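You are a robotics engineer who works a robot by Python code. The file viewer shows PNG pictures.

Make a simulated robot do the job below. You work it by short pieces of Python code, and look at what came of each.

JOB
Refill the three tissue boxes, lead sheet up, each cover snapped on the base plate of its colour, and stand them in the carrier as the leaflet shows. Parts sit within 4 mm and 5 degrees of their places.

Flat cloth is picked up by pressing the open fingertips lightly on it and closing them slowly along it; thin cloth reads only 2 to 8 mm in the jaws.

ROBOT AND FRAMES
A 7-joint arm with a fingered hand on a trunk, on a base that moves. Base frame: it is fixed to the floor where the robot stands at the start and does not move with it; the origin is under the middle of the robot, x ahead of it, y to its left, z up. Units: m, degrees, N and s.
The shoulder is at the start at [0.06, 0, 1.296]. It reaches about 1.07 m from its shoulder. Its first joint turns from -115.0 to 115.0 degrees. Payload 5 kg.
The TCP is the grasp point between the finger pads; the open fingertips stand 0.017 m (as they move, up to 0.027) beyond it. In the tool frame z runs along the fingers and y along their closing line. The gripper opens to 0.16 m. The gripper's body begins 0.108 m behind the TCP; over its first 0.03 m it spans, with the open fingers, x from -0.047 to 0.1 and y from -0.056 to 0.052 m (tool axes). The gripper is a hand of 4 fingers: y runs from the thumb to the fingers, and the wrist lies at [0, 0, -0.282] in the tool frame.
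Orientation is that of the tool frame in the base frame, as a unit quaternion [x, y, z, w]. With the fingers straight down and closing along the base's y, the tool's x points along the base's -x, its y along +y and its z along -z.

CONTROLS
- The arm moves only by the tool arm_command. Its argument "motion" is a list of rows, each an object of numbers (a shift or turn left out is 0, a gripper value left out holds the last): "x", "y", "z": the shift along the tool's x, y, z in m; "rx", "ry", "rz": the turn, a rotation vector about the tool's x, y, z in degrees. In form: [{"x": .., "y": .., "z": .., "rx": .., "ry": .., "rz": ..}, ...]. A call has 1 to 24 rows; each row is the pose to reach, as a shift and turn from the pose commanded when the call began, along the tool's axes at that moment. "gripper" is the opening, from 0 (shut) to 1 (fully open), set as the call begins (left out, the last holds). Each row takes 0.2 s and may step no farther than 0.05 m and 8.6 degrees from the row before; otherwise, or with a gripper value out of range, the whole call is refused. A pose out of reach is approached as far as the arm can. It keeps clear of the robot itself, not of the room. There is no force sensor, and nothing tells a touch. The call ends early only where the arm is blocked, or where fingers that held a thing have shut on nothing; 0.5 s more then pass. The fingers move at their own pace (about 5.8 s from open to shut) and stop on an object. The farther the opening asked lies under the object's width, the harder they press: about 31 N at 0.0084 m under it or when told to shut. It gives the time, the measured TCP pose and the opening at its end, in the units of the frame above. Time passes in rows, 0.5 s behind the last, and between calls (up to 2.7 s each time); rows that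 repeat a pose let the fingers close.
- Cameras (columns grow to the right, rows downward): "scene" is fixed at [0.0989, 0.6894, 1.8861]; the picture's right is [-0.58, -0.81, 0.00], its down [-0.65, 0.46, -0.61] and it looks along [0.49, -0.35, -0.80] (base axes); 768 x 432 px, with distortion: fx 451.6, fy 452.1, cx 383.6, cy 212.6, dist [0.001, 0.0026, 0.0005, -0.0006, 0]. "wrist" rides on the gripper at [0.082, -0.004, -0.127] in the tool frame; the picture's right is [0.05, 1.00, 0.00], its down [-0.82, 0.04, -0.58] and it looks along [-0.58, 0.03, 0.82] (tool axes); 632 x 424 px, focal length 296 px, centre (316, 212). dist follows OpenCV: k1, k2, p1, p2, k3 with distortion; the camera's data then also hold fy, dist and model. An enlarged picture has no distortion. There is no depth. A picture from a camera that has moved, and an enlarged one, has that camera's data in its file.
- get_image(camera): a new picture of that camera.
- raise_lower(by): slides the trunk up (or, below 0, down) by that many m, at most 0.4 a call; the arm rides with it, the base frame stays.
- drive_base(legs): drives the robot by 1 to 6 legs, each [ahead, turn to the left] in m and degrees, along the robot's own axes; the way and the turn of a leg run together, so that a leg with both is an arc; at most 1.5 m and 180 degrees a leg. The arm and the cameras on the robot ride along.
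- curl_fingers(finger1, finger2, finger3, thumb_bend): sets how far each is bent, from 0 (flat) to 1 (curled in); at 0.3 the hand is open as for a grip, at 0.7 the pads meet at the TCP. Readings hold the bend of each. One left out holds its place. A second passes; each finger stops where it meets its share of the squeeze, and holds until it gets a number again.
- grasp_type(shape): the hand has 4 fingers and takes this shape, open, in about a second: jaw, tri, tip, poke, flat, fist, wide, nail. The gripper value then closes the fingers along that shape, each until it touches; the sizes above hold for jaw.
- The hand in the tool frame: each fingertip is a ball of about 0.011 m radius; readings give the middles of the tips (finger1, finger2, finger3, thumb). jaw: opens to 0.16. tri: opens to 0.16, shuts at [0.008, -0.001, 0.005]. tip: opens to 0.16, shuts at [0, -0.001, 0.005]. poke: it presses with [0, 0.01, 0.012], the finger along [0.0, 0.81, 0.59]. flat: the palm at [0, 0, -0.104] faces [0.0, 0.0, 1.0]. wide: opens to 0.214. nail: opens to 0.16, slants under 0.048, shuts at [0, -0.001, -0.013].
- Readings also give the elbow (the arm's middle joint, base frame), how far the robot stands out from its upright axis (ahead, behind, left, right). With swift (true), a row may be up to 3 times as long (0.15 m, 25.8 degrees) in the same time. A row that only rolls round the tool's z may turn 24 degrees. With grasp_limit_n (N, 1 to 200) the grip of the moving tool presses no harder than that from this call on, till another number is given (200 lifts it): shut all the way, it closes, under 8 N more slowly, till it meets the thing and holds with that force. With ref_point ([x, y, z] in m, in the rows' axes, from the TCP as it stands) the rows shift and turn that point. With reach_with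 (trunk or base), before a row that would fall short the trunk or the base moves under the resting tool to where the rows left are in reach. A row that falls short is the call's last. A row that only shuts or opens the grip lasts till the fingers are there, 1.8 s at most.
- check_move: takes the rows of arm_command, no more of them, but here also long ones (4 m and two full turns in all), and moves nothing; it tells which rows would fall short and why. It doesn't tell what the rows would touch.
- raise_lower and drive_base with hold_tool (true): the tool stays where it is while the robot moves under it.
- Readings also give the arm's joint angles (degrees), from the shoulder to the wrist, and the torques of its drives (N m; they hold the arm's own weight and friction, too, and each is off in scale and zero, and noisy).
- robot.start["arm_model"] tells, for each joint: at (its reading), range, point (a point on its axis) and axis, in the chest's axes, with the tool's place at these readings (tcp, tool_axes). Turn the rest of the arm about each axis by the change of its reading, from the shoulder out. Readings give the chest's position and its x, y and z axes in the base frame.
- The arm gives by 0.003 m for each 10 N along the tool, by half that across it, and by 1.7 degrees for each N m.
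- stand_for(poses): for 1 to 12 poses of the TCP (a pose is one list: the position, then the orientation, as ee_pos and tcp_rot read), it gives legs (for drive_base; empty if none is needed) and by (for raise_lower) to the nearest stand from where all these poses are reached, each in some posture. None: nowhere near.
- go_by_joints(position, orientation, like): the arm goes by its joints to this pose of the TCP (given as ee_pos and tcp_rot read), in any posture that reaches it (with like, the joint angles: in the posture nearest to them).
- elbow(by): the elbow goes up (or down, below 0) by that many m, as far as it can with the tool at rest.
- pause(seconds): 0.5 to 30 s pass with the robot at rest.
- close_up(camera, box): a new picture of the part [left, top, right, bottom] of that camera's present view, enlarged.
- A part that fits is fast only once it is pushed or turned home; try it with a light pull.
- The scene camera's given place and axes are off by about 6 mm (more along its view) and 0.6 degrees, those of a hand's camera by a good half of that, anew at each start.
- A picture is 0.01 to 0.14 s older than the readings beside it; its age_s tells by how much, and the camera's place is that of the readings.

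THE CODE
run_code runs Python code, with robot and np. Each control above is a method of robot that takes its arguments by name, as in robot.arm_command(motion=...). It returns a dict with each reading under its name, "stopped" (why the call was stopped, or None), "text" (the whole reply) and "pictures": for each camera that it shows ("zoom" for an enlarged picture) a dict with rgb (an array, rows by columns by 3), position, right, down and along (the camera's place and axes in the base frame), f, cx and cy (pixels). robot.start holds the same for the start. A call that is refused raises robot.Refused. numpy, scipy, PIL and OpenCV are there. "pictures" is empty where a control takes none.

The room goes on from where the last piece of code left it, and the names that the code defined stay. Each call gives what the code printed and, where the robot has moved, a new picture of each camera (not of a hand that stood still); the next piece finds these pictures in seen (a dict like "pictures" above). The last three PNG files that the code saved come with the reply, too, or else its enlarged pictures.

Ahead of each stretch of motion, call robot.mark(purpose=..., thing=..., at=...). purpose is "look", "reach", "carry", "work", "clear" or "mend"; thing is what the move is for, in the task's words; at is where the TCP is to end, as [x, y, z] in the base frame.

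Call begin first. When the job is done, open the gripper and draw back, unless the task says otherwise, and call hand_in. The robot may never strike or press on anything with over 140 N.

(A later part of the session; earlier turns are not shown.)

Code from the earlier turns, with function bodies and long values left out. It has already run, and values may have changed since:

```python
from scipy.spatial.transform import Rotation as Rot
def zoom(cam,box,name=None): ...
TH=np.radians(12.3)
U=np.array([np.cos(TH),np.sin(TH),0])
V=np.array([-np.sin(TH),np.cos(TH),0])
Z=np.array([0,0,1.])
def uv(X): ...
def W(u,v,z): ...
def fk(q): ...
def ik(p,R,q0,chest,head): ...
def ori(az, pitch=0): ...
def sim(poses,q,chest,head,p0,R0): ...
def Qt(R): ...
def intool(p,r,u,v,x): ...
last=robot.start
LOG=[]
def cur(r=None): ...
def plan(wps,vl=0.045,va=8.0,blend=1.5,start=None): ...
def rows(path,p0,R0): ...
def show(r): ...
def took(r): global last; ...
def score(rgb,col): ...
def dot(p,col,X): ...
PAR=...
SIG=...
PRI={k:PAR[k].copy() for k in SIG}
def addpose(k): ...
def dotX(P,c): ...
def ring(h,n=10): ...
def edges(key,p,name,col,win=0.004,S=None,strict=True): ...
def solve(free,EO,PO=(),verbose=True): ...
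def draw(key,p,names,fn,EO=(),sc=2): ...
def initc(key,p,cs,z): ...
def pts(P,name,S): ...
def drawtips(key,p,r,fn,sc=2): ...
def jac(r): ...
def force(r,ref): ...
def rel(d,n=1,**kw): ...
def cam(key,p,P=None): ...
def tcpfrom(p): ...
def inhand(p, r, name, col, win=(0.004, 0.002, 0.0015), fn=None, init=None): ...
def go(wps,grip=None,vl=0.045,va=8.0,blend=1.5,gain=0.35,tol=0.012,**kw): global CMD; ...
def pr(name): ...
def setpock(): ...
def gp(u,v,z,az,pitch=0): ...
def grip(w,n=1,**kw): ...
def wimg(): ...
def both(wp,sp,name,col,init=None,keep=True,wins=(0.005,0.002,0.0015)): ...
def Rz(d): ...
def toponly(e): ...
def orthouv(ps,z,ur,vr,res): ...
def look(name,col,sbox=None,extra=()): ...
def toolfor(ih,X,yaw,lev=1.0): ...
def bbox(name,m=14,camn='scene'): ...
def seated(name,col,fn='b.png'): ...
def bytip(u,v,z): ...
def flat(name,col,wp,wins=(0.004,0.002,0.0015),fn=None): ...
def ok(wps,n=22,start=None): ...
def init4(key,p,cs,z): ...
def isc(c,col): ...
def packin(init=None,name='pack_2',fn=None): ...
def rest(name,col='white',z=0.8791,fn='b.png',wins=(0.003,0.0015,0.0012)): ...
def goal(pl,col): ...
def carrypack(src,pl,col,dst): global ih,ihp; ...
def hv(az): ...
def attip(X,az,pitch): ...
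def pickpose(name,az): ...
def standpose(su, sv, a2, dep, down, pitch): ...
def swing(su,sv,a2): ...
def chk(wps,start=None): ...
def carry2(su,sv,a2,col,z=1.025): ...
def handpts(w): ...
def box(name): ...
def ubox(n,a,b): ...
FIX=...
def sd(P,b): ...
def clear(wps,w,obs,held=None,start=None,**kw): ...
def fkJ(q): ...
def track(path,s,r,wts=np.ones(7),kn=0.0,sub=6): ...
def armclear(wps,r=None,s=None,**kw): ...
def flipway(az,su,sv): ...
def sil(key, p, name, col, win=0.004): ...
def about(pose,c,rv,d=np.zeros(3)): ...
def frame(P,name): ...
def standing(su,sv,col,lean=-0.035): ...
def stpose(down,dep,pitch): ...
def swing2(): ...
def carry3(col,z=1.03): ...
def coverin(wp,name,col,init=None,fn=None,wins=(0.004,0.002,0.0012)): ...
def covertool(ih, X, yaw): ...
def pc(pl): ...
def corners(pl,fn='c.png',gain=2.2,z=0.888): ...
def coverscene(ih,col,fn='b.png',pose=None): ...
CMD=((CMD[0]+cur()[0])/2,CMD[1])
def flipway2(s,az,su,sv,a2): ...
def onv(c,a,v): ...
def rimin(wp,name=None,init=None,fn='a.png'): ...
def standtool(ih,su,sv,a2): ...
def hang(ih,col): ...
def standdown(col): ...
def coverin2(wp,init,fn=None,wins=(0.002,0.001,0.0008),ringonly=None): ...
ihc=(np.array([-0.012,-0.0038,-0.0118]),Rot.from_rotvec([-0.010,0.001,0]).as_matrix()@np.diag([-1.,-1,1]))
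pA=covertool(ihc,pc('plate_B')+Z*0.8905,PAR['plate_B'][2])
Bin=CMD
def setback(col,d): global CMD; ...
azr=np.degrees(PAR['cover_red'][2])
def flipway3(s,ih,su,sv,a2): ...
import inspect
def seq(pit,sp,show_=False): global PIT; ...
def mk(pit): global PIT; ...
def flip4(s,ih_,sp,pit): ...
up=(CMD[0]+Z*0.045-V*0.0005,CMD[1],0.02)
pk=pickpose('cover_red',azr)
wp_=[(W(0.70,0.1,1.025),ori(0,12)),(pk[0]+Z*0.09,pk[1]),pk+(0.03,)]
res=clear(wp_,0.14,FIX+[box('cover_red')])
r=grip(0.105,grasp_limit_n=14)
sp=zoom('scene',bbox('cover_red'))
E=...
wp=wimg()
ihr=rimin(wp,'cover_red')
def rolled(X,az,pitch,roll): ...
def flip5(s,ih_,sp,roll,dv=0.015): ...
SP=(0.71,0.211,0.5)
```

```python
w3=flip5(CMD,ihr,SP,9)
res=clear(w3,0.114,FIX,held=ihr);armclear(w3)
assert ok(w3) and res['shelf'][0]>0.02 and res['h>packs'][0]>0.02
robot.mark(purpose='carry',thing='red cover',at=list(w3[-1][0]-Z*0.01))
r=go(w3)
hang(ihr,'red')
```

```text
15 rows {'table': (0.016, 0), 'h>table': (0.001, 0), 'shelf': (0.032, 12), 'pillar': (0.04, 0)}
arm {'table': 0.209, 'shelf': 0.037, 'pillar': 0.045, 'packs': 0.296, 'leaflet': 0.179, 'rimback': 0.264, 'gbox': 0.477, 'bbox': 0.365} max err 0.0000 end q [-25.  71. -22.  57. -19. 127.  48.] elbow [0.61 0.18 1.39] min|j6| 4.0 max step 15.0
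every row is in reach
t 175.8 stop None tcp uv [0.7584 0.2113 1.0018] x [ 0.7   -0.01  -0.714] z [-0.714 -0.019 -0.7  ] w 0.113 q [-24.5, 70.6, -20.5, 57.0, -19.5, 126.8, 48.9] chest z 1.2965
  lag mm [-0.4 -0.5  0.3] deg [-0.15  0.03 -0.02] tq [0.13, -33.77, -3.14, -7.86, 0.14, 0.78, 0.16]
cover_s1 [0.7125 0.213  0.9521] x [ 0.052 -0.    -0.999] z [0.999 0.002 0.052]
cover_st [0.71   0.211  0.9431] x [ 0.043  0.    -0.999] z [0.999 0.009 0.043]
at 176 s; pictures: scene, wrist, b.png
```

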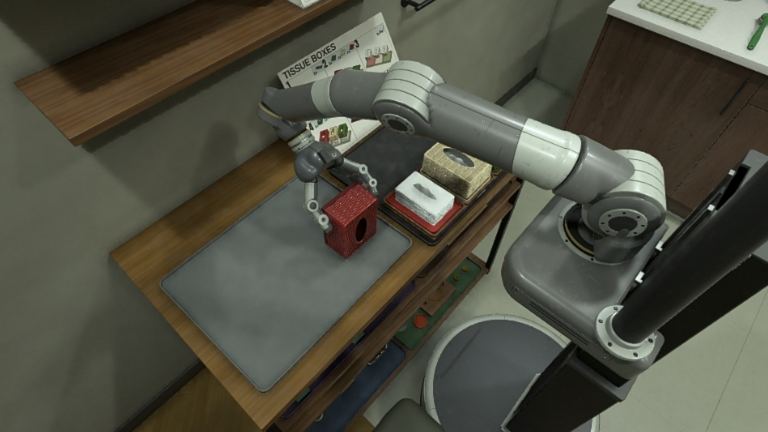

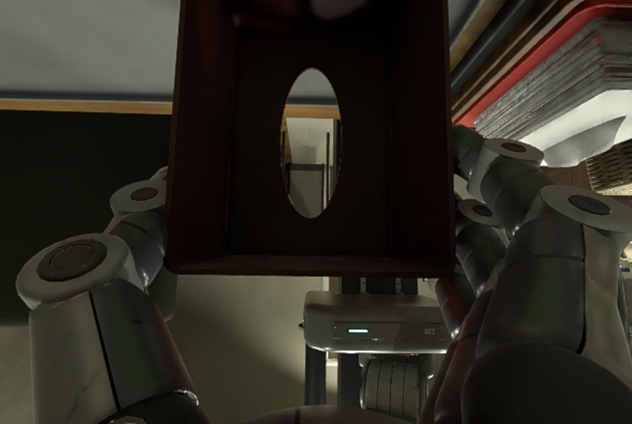

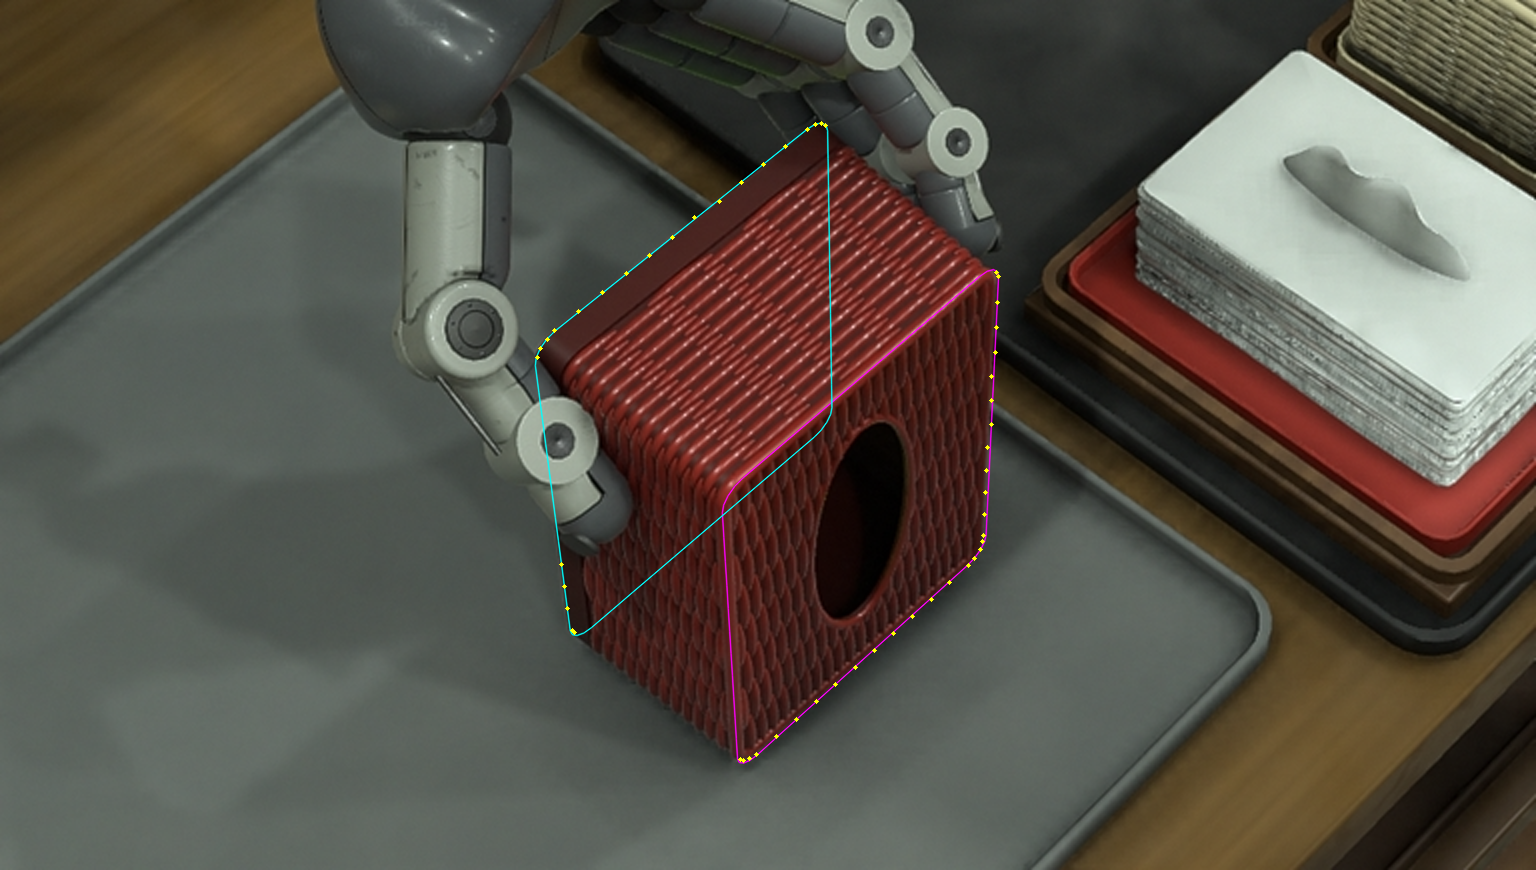

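```python
DEP=0.018
standdown('red')
for i in list(range(57,69))+list(range(75,86)):
    r_=LOG[i];print(i,uv(cur(r_)[0]).round(4),r_['gripper_width'],np.array(r_['fingertips'])[:,1],np.array(r_['fingertips'])[:,2],r_['bend'])
```

```text
t 176.7 stop None tcp uv [0.7597 0.2119 0.994 ] x [ 0.696 -0.01  -0.718] z [-0.718 -0.014 -0.696] w 0.1128 q [-24.2, 71.9, -20.2, 55.7, -19.4, 127.1, 48.8] chest z 1.2967
  lag mm [0.7 0.3 2.5] deg [ 0.08 -0.07 -0.21] tq [0.0, -28.98, -2.99, -7.09, 0.12, -0.17, -0.01]
[-0.9 -0.4  9.5]
t 178.1 stop None tcp uv [0.7588 0.2119 0.9914] x [ 0.696 -0.008 -0.718] z [-0.718 -0.01  -0.696] w 0.1457 q [-24.2, 72.0, -20.2, 56.1, -19.0, 126.5, 48.9] chest z 1.2965
  tips [[0.0295, 0.0846, 0.0058], [0.0, 0.0841, 0.0063], [-0.0299, 0.0837, 0.0069], [0.0003, -0.0862, 0.0041]]
[ 0.714   0.2123  0.0001 -0.0401] 48
[ 0.714   0.2123  0.0001 -0.0401] 48
[ 0.714   0.2123  0.0001 -0.0401] 48
[ 0.714   0.2123  0.0001 -0.0401] 48
19 rows {'table': (0.026, 18), 'shelf': (0.041, 1), 'cover_st': (0.002, 0)}
arm {'table': 0.072, 'shelf': 0.046, 'pillar': 0.062, 'packs': 0.167, 'leaflet': 0.185, 'rimback': 0.266, 'gbox': 0.402, 'bbox': 0.268} max err 0.0000 end q [ -68.   84.  -15.  124.  100. -111.  158.] elbow [0.42 0.39 1.3 ] min|j6| 6.0 max step 17.0
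every row is in reach
57 [0.7186 0.2105 0.9552] 0.146 [ 0.0841  0.0832  0.0836 -0.0862] [0.0061 0.0074 0.0062 0.0044] [0.33, 0.34, 0.33, 0.34]
58 [0.7186 0.2108 0.9554] 0.1095 [ 0.063   0.064   0.0643 -0.0709] [0.0052 0.0071 0.0062 0.005 ] [0.44, 0.43, 0.43, 0.41]
59 [ 0.6955 -0.3004  0.9995] 0.109 [ 0.063   0.064   0.0638 -0.0718] [0.0052 0.0071 0.0067 0.0037] [0.44, 0.43, 0.43, 0.42]
60 [ 0.697  -0.2999  0.9493] 0.109 [ 0.063   0.064   0.0638 -0.0718] [0.0052 0.0071 0.0067 0.0037] [0.44, 0.43, 0.43, 0.42]
61 [ 0.6955 -0.3011  0.9444] 0.1082 [ 0.063   0.0629  0.0627 -0.0718] [0.0052 0.0061 0.0071 0.0037] [0.44, 0.44, 0.44, 0.42]
62 [ 0.6957 -0.301   0.9481] 0.1082 [ 0.063   0.0629  0.0627 -0.0718] [0.0052 0.0061 0.0071 0.0037] [0.44, 0.44, 0.44, 0.42]
63 [ 0.6952 -0.3001  0.9413] 0.1082 [ 0.063   0.0629  0.0627 -0.0718] [0.0052 0.0061 0.0071 0.0037] [0.44, 0.44, 0.44, 0.42]
64 [ 0.695  -0.3001  0.9374] 0.107 [ 0.063   0.0629  0.0627 -0.071 ] [0.0052 0.0061 0.0071 0.0042] [0.44, 0.44, 0.44, 0.42]
65 [ 0.6951 -0.3003  0.9369] 0.1067 [ 0.063   0.0629  0.0627 -0.071 ] [0.0052 0.0061 0.0071 0.0042] [0.44, 0.44, 0.44, 0.43]
66 [ 0.6951 -0.3     0.9414] 0.1069 [ 0.063   0.0629  0.0627 -0.071 ] [0.0052 0.0061 0.0071 0.0042] [0.44, 0.44, 0.44, 0.43]
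67 [ 0.696  -0.2999  0.9375] 0.1068 [ 0.063   0.0629  0.0627 -0.071 ] [0.0052 0.0061 0.0071 0.0042] [0.44, 0.44, 0.44, 0.43]
68 [ 0.697  -0.2994  0.9374] 0.1268 [ 0.0739  0.0745  0.0734 -0.0774] [0.0053 0.0074 0.0061 0.0037] [0.38, 0.38, 0.38, 0.39]
75 [0.7254 0.2114 0.9563] 0.146 [ 0.0841  0.0822  0.083  -0.0863] [0.0067 0.0074 0.006  0.0036] [0.33, 0.34, 0.34, 0.34]
76 [0.7255 0.2111 0.9563] 0.1081 [ 0.063   0.0635  0.063  -0.072 ] [0.0061 0.0058 0.0062 0.0049] [0.44, 0.44, 0.44, 0.42]
77 [ 0.6967 -0.1553  0.9523] 0.1065 [ 0.063   0.0635  0.0624 -0.0717] [0.0061 0.0058 0.0053 0.0036] [0.44, 0.44, 0.44, 0.42]
78 [ 0.694  -0.1555  0.9499] 0.1065 [ 0.063   0.0635  0.0624 -0.0717] [0.0061 0.0058 0.0053 0.0036] [0.44, 0.44, 0.44, 0.42]
79 [ 0.6955 -0.1553  0.9435] 0.1064 [ 0.063   0.0635  0.0624 -0.0717] [0.0061 0.0058 0.0053 0.0036] [0.44, 0.44, 0.44, 0.42]
80 [ 0.6937 -0.1548  0.9404] 0.1054 [ 0.0617  0.0635  0.0624 -0.0708] [0.0067 0.0058 0.0053 0.0041] [0.44, 0.44, 0.44, 0.43]
81 [ 0.6941 -0.1545  0.9448] 0.1048 [ 0.0617  0.0619  0.0624 -0.0708] [0.0067 0.0055 0.0053 0.0041] [0.44, 0.44, 0.44, 0.43]
82 [ 0.6947 -0.1548  0.9415] 0.1048 [ 0.0617  0.0619  0.0624 -0.0708] [0.0067 0.0055 0.0053 0.0041] [0.44, 0.44, 0.44, 0.43]
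83 [ 0.6942 -0.1525  0.9412] 0.1165 [ 0.0679  0.0681  0.0677 -0.0776] [0.0055 0.0059 0.0056 0.003 ] [0.41, 0.41, 0.41, 0.4]
84 [ 0.6933 -0.1512  0.9414] 0.1189 [ 0.0692  0.069   0.0699 -0.0776] [0.006  0.0058 0.0061 0.003 ] [0.4, 0.41, 0.4, 0.4]
85 [ 0.6948 -0.1471  0.9475] 0.1174 [ 0.0692  0.069   0.0694 -0.0758] [0.0058 0.0058 0.0056 0.0051] [0.41, 0.41, 0.41, 0.4]
at 178 s; pictures: scene, wrist, b.png
```

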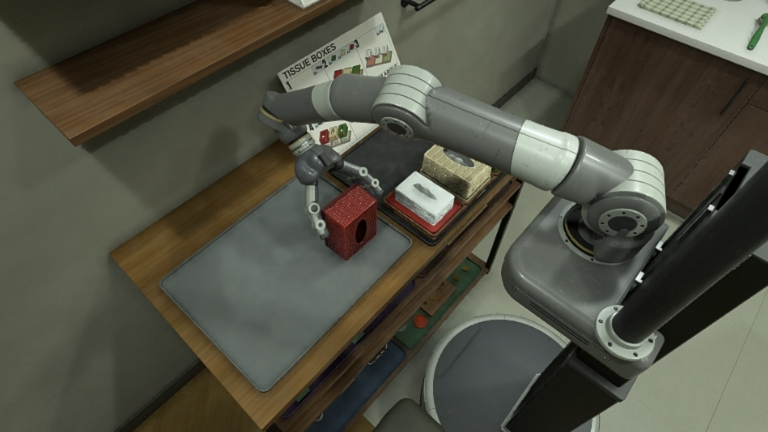

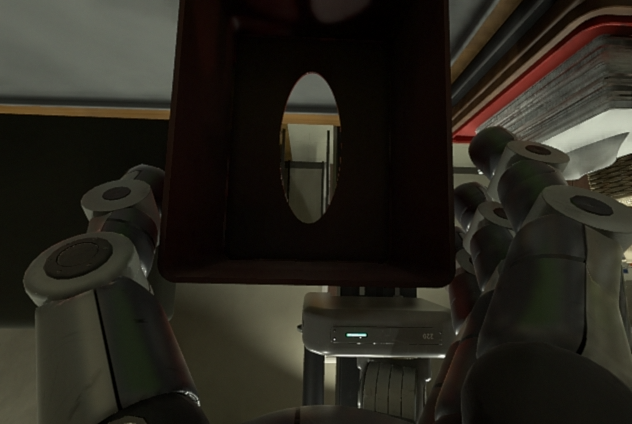

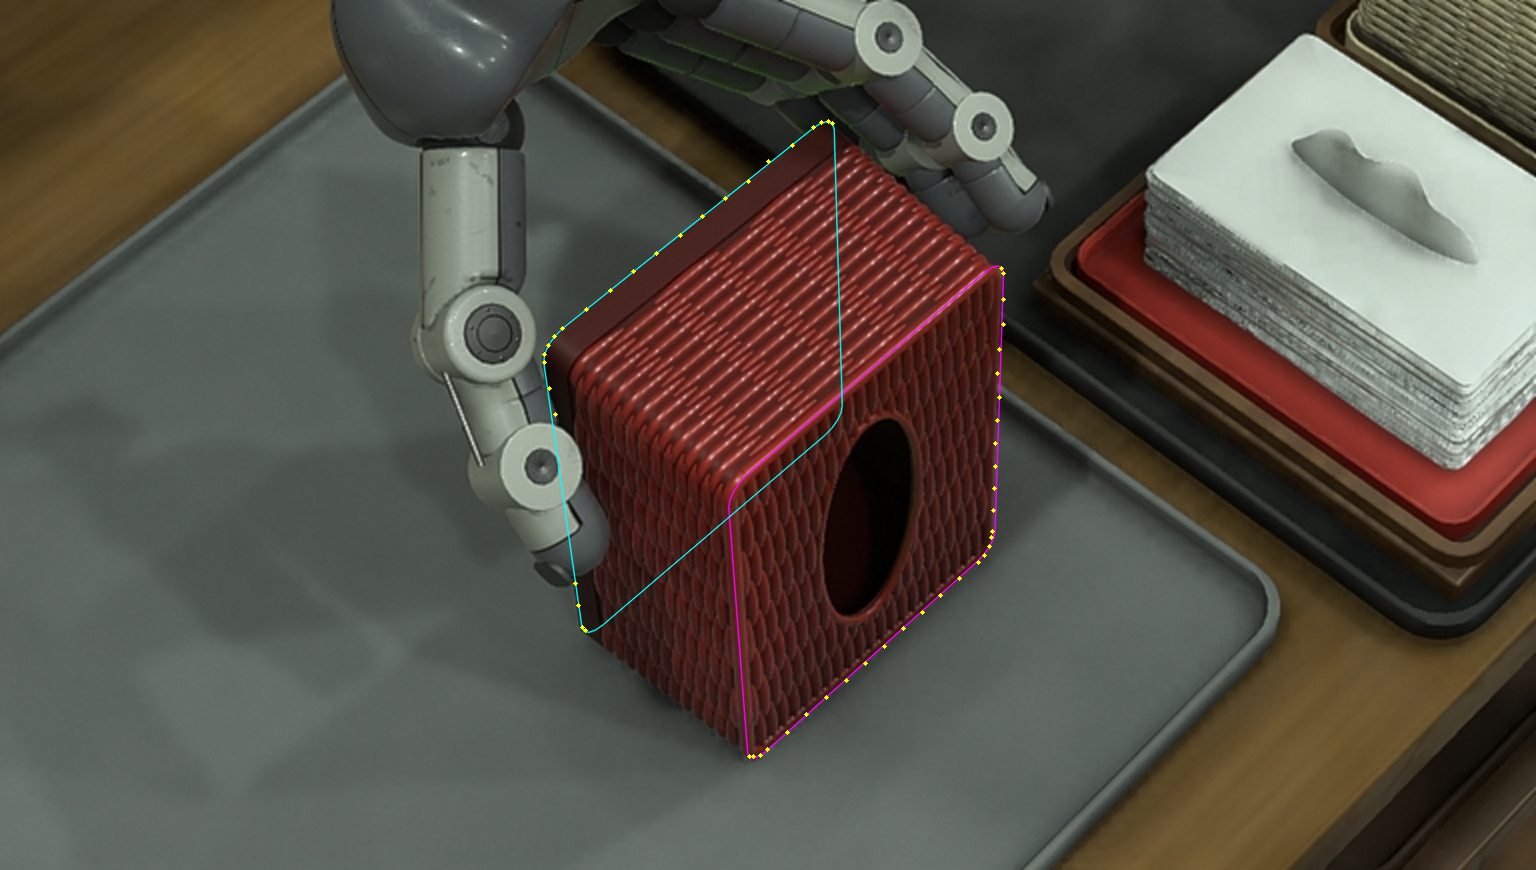

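```python
w2=swing2();print(uv(w2[-1][0]));assert ok(w2)
robot.mark(purpose='reach',thing='red cover',at=list(w2[-1][0]))
r=go(w2)
wp=wimg();I_=coverin(wp,'cover_st','red',fn='a.png');print(uv(np.array(r['elbow'])))
```

```text
[0.7255 0.2108 0.9558]
every row is in reach
t 182.4 stop None tcp uv [0.7263 0.2107 0.9553] x [-0.039 -0.004  0.999] z [0.999 0.006 0.039] w 0.1462 q [-69.0, 84.5, -15.3, 124.7, 99.7, -110.0, 158.2] chest z 1.2966
  lag mm [ 0.7 -0.1 -0.5] deg [0.24 0.07 0.37] tq [0.41, -21.2, -4.18, 4.2, 1.37, -0.63, -0.1]
cover_tmp [0.716  0.2143 0.9465] x [ 0.038 -0.001 -0.999] z [0.999 0.004 0.038]
  in tool [-0.0116 -0.0035 -0.0114] [-1.      0.0036  0.001 ] [0.001 0.003 1.   ]
[0.4153 0.3875 1.2971]
at 182 s; pictures: scene, wrist, a.png
```

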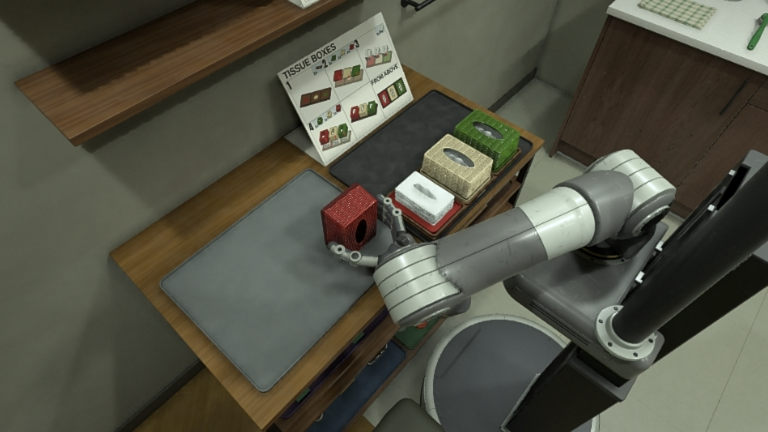

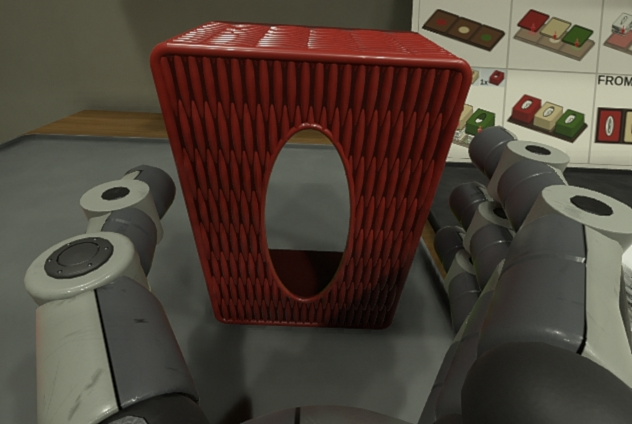

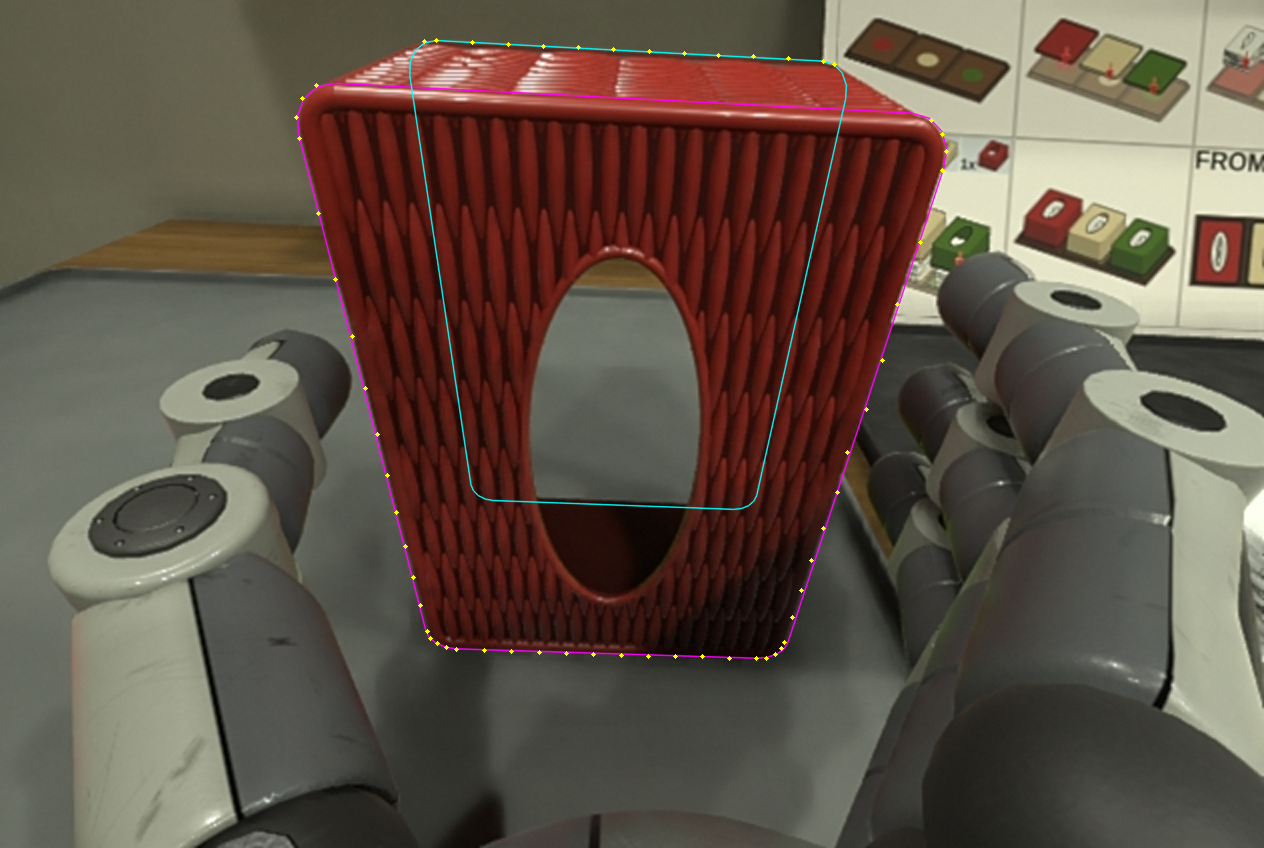

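```python
tg=(CMD[0]+V*0.0045,CMD[1])
r=took(robot.arm_command(motion=rows([tg]*5,*CMD),gripper=0.097/0.16,grasp_limit_n=16));CMD=tg;print(r['fingertips'])
wp=wimg();ihr2=coverin(wp,'cover_st','red',fn='a.png');ihr3=coverin2(wp,ihr2)
print(PAR['plate_R'],pc('plate_R'),uv(pc('plate_R')))
print([k for k in PAR])
```

```text
t 183.9 stop None tcp uv [0.7244 0.2151 0.9551] x [-0.036 -0.005  0.999] z [0.999 0.006 0.036] w 0.1074 q [-69.0, 84.1, -15.1, 124.5, 99.7, -109.7, 157.4] chest z 1.2965
[[0.0303, 0.0621, 0.0057], [0.0005, 0.0628, 0.0065], [-0.0297, 0.0627, 0.0066], [-0.0003, -0.0728, 0.004]]
cover_tmp [0.7159 0.2175 0.9447] x [ 0.05   0.001 -0.999] z [ 0.999 -0.012  0.05 ]
  in tool [-0.0123 -0.0025 -0.0118] [-0.9999  0.0029  0.0149] [0.0149 0.0168 0.9997]
cover_tmp [0.7175 0.2192 0.9453] x [ 0.034 -0.002 -0.999] z [ 0.999 -0.025  0.034]
  in tool [-0.0118 -0.0042 -0.0102] [-1.      0.0053 -0.0012] [-0.001   0.0295  0.9996]
[ 0.6845 -0.0035  0.0065  0.8761] [0.6695 0.1424 0.    ] [ 0.6845 -0.0035  0.    ]
['S', 'M', 'zt', 'plate', 'cover', 'car', 'W0', 'W1', 'W2', 'W3', 'plate_green', 'plate_red', 'plate_beige', 'cover_green', 'cover_beige', 'cover_red', 'W4', 'W5', 'W6', 'plate_tmp', 'W7', 'W8', 'pock', 'pock_red', 'pock_beige', 'pock_green', 'plate_g2', 'W11', 'W12', 'plate_x12', 'plate_G', 'W13', 'plate_x13', 'W14', 'W15', 'plate_x15', 'plate_R', 'W16', 'plate_b2', 'W17', 'plate_x17', 'plate_B', 'pack', 'pack_1', 'pack_2', 'pack_3', 'pack_tmp', 'pack_B', 'pack_G', 'pack_R', 'cover_tmp', 'cover_s1', 'cover_s2', 'cover_st', 'cover_b2', 'cover_r2']
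at 184 s; pictures: scene, wrist, a.png
```

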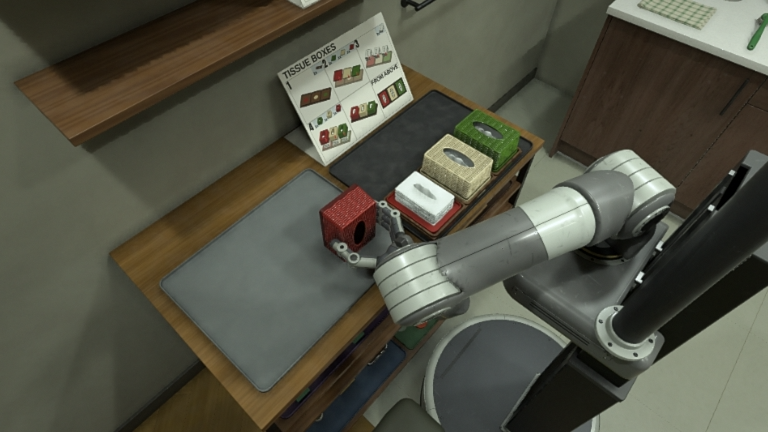

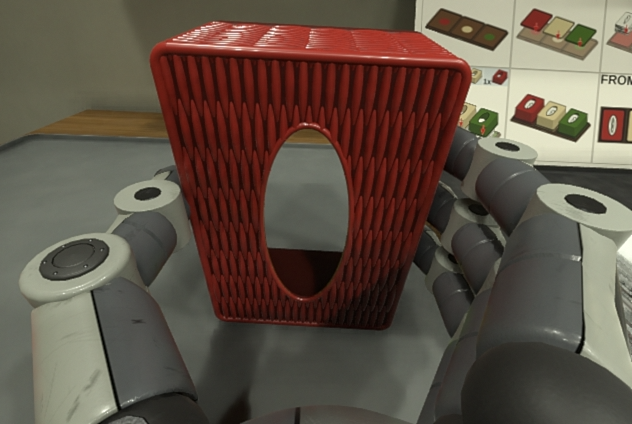

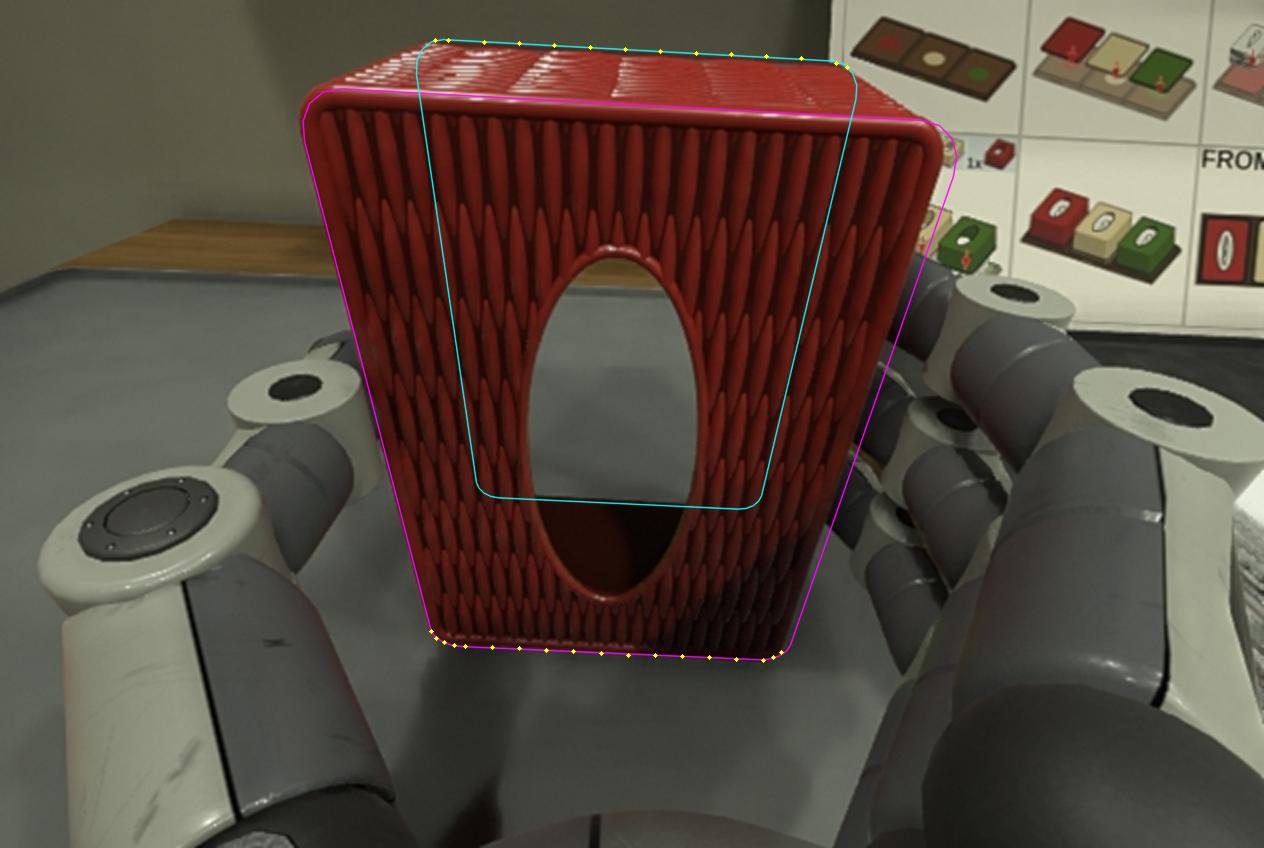

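```python
ihr2=coverin(wp,'cover_st','red',init=I_,fn='a.png',wins=(0.002,0.0012,0.001));ihr3=coverin2(wp,ihr2)
def boxfit(col,fn):
    a=PAR['pock_'+col];nm='cover_f'+col
    Ro=Rot.from_euler('z',TH).as_matrix()@np.diag([-1.,1,-1])
    PAR[nm]=np.r_[W(a[0],a[1],0.9545),Rot.from_matrix(Ro).as_rotvec()];PRI[nm]=PAR[nm].copy();SIG[nm]=np.r_[.004,.004,.0005,[.02]*3]
    sp=zoom('scene',bbox(nm,8));S1=ring(1);S1=S1[((S1[:,2]>0.5)|(S1[:,3]>0.5))]
    for w in (0.003,0.002,0.001):
        e0=sil('S',sp,nm,col,w+0.001);e0=e0[:3]+(e0[3][e0[3][:,4]<0.5],)
        E=[e0,edges('S',sp,nm,None,w*0.7,S=S1,strict=False)];solve([nm],E,verbose=False)
    pr(nm);print('pocket',a);draw('S',sp,[nm],fn,E)
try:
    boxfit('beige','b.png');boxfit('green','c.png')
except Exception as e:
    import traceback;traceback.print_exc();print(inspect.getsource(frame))
```

```text
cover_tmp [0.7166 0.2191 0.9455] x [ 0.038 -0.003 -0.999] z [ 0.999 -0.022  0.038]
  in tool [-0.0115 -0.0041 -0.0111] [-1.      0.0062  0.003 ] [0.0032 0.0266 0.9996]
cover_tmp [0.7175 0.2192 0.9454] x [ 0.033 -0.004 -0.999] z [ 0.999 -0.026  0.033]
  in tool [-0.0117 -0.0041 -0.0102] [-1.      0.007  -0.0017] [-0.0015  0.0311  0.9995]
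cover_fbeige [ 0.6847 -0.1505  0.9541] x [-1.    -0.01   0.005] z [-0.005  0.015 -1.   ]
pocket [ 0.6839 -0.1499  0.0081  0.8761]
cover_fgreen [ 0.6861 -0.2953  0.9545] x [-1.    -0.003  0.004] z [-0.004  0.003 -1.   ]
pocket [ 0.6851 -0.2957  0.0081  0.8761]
at 184 s; pictures: a.png, b.png, c.png
```

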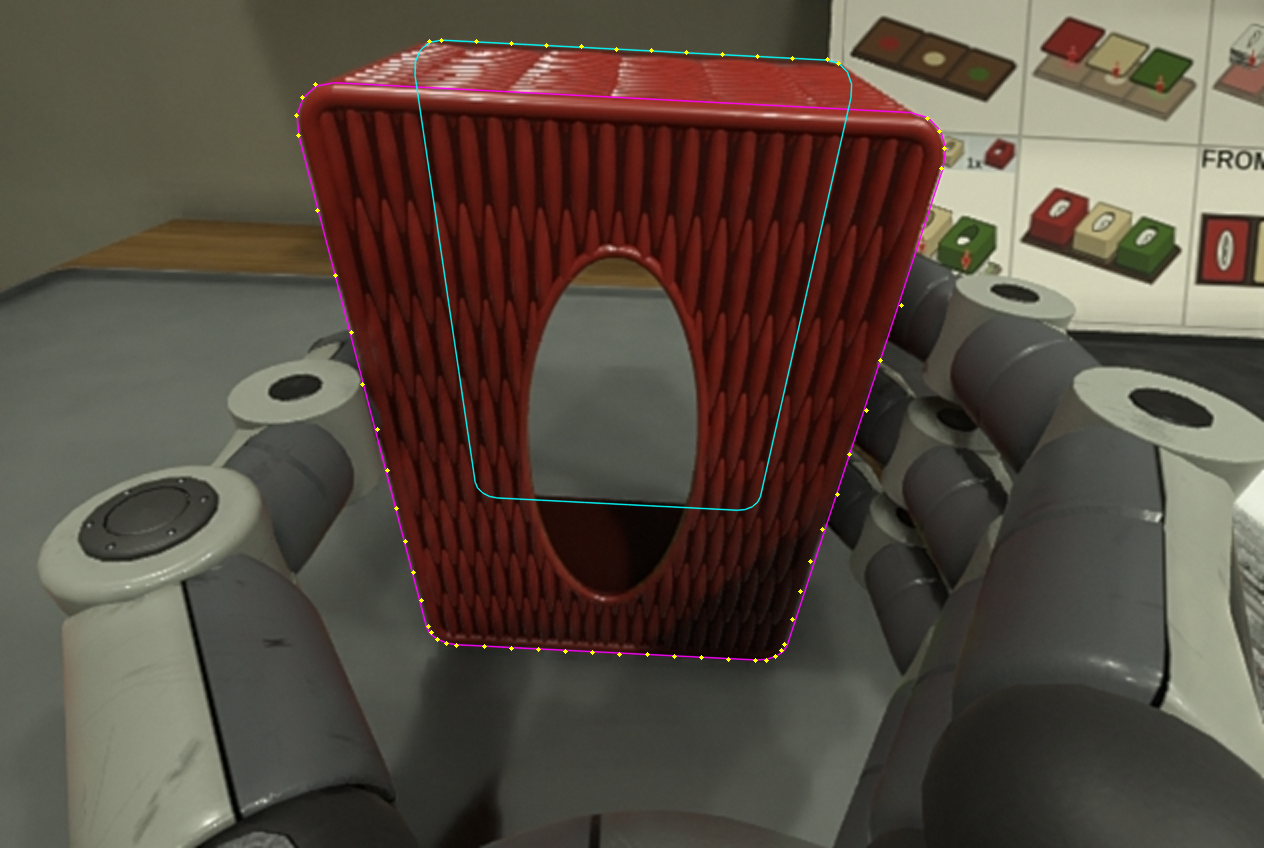

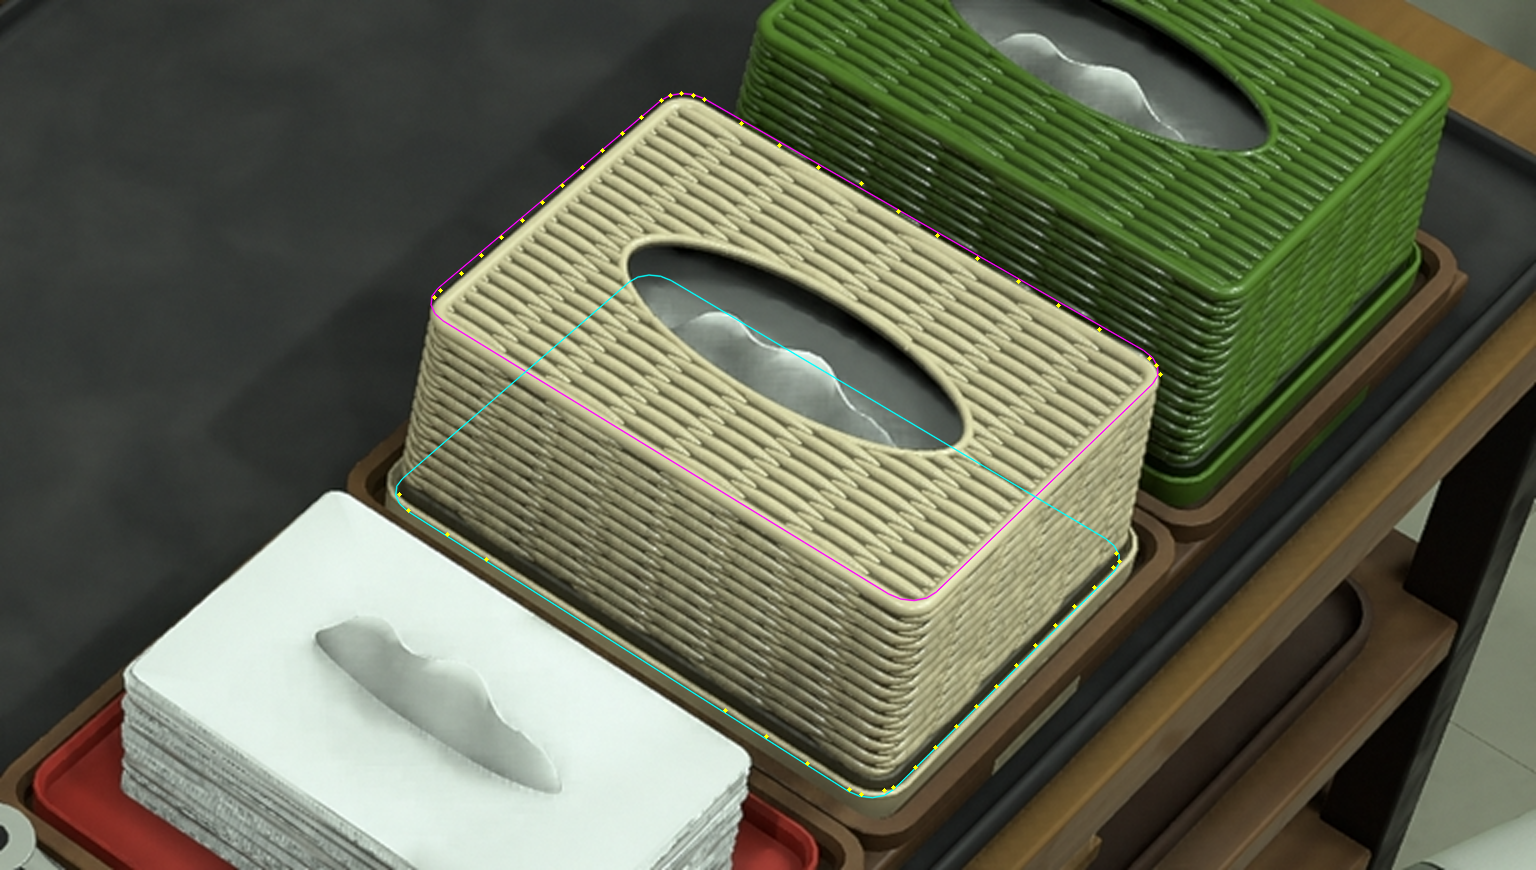

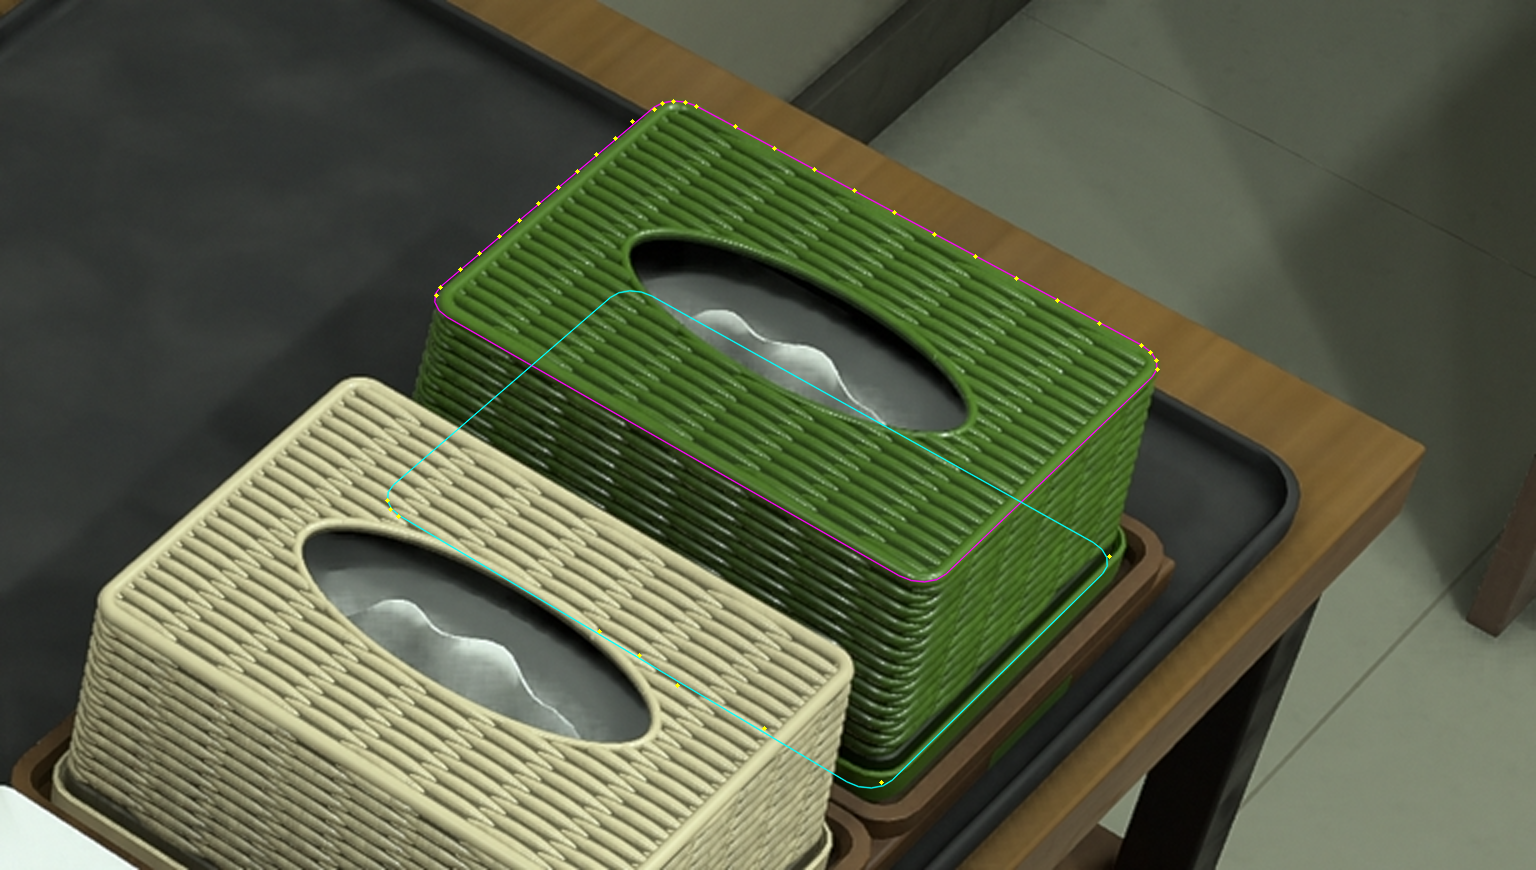

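```python
print(PAR['plate_B'],uv(covertool(ihc,pc('plate_B')+Z*0.8905,PAR['plate_B'][2])[0]),'Bin',uv(Bin[0]),uv(Bin[1][:,0]),uv(Bin[1][:,2]),'pA',uv(pA[0]))
print(PAR['plate_G'],uv(covertool(ihc,pc('plate_G')+Z*0.8905,PAR['plate_G'][2])[0]))
zz=np.array([0.002,0.024,1.]);zz/=np.linalg.norm(zz);xx=np.array([-1,0.004,0.]);xx-=zz*(xx@zz);xx/=np.linalg.norm(xx)
ihR=(np.array([-0.0117,-0.0041,-0.011]),np.c_[xx,np.cross(zz,xx),zz])
pA=covertool(ihR,pc('plate_R')+Z*0.8905-U*0.0008,PAR['plate_R'][2]);print(uv(pA[0]),uv(pA[1][:,0]),uv(pA[1][:,2]))
w5=carry3('red',1.045)[:-1]+[(pA[0]+Z*0.09,pA[1]),pA+(0.022,)]
res=clear(w5,0.108,FIX,held=ihR);armclear(w5);ok(w5)
for p,R in plan(w5,start=CMD): print(uv(p).round(4),uv(R[:,2]).round(2),'rim',uv(p+R@(ihR[0]+ihR[1][:,2]*0.074)).round(4))
print(PAR['pack_R'],PAR['pack'])
```

```text
[ 0.6832 -0.1503  0.0083  0.8761] [ 0.6952 -0.1539  0.9527] Bin [ 0.6942 -0.1543  0.9433] [ 1.      0.0088 -0.001 ] [-0.0011  0.0094 -1.    ] pA [ 0.6952 -0.1539  0.9527]
[ 0.686  -0.2977  0.0054  0.8761] [ 0.698  -0.3013  0.9527]
[ 0.6954 -0.0073  0.9534] [ 1.      0.0025 -0.002 ] [-0.0021  0.024  -0.9997]
20 rows {'table': (0.032, 0), 'h>table': (0.001, 0), 'packs': (-0.015, 19), 'h>packs': (-0.043, 18), 'bbox': (0.005, 19), 'h>bbox': (0.024, 15)}
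arm {'table': 0.086, 'shelf': 0.218, 'pillar': 0.078, 'packs': 0.168, 'leaflet': 0.383, 'rimback': 0.434, 'gbox': 0.285, 'bbox': 0.218} max err 0.0000 end q [-16.  38. -25. 124.  33.  30.  41.] elbow [0.53 0.09 1.58] min|j6| 7.0 max step 17.0
every row is in reach
[0.7271 0.2134 0.9668] [ 1.    0.   -0.01] rim [0.79   0.2158 0.9549]
[0.7306 0.211  0.9834] [ 0.99  0.   -0.12] rim [0.7917 0.2133 0.9642]
[0.7348 0.2108 0.9908] [ 0.97  0.   -0.26] rim [0.7927 0.2132 0.9633]
[0.739  0.2108 0.9974] [ 0.92  0.   -0.39] rim [0.7925 0.2132 0.9622]
[0.743  0.2108 1.0038] [ 0.86  0.   -0.51] rim [0.7913 0.2132 0.9618]
[0.7472 0.2108 1.0104] [ 0.78  0.   -0.62] rim [0.7892 0.2132 0.9621]
[0.7491 0.2058 1.0169] [ 0.69  0.   -0.73] rim [0.784  0.2081 0.9632]
[0.7469 0.1919 1.0226] [ 0.59  0.   -0.81] rim [0.7744 0.1942 0.9648]
[0.7437 0.1754 1.0286] [ 0.47  0.   -0.88] rim [0.763  0.1777 0.9675]
[0.7407 0.1597 1.0343] [ 0.35  0.   -0.94] rim [0.7517 0.162  0.9712]
[0.7375 0.1432 1.0402] [ 0.21  0.   -0.98] rim [0.7397 0.1455 0.9762]
[0.7315 0.1186 1.0442] [ 0.11  0.   -0.99] rim [0.7269 0.1211 0.9804]
[0.7208 0.0807 1.0444] [ 0.07  0.01 -1.  ] rim [0.7134 0.0835 0.9808]
[0.7084 0.0378 1.0439] [ 0.03  0.02 -1.  ] rim [0.6989 0.0411 0.9807]
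[0.6981 0.0021 1.0398] [ 0.01  0.02 -1.  ] rim [0.6869 0.0058 0.9768]
[ 0.6954 -0.0073  1.0237] [-0.    0.02 -1.  ] rim [ 0.6837 -0.0035  0.9608]
[ 0.6954 -0.0073  1.0017] [-0.    0.02 -1.  ] rim [ 0.6837 -0.0035  0.9388]
[ 0.6954 -0.0073  0.9797] [-0.    0.02 -1.  ] rim [ 0.6837 -0.0035  0.9169]
[ 0.6954 -0.0073  0.9608] [-0.    0.02 -1.  ] rim [ 0.6837 -0.0035  0.898 ]
[ 0.6954 -0.0073  0.9534] [-0.    0.02 -1.  ] rim [ 0.6837 -0.0035  0.8905]
[ 0.6849 -0.0046  0.0116  0.8795] [0.14   0.0886 0.0474 0.0057]
at 184 s; pictures: scene, wrist
```

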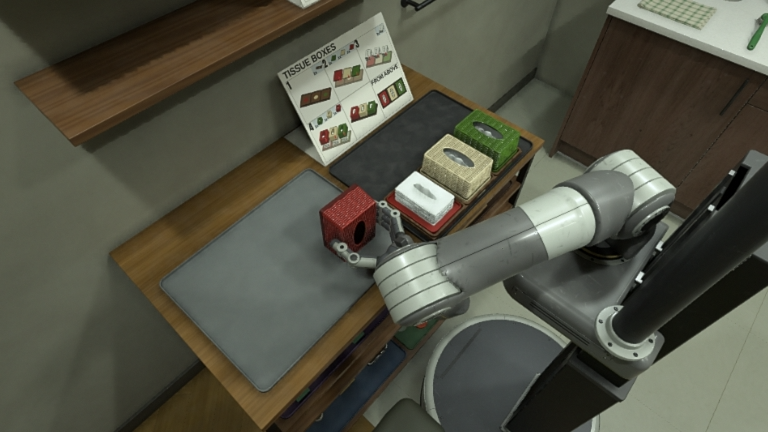

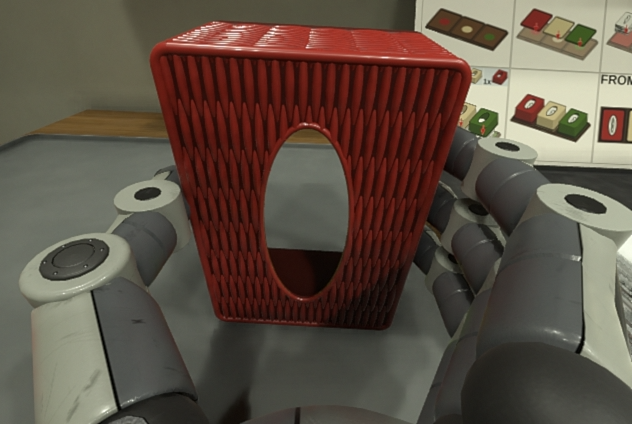

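```python
robot.mark(purpose='carry',thing='red cover',at=list(pA[0]-Z*0.012))
r=go(w5);ref=r
wp=wimg();ihr4=coverin(wp,None,'red',init=ihR,wins=(0.002,0.0012,0.001));ihr5=coverin2(wp,ihR,fn='a.png')
coverscene(ihR,'red');corners('plate_R')
```

```text
t 188.2 stop None tcp uv [ 0.6947 -0.0064  0.9531] x [ 1.    -0.    -0.006] z [-0.006  0.023 -1.   ] w 0.1068 q [-14.6, 37.5, -23.0, 124.4, 29.5, 29.4, 44.6] chest z 1.2954
  lag mm [-0.7  0.9 -0.3] deg [-0.07  0.21 -0.15] tq [0.07, -22.53, -2.57, -4.97, 0.14, -0.23, 0.02]
cover_tmp [ 0.6841 -0.0019  0.9654] x [-1.    -0.004 -0.004] z [ 0.004 -0.016 -1.   ]
  in tool [-0.0118 -0.0048 -0.0114] [-1.      0.0026  0.008 ] [0.0081 0.0365 0.9993]
cover_tmp [ 0.684  -0.0023  0.9637] x [-1.    -0.005 -0.006] z [ 0.007 -0.015 -1.   ]
  in tool [-0.0119 -0.0043 -0.0098] [-0.9999  0.0034  0.0102] [0.0103 0.0347 0.9993]
cover_tmp [ 0.684  -0.0035  0.9651] x [-1.    -0.005  0.001] z [-0.001 -0.006 -1.   ]
  rim middle [ 0.6839 -0.0039  0.891 ]
at 188 s; pictures: scene, wrist, a.png, b.png, c.png
```

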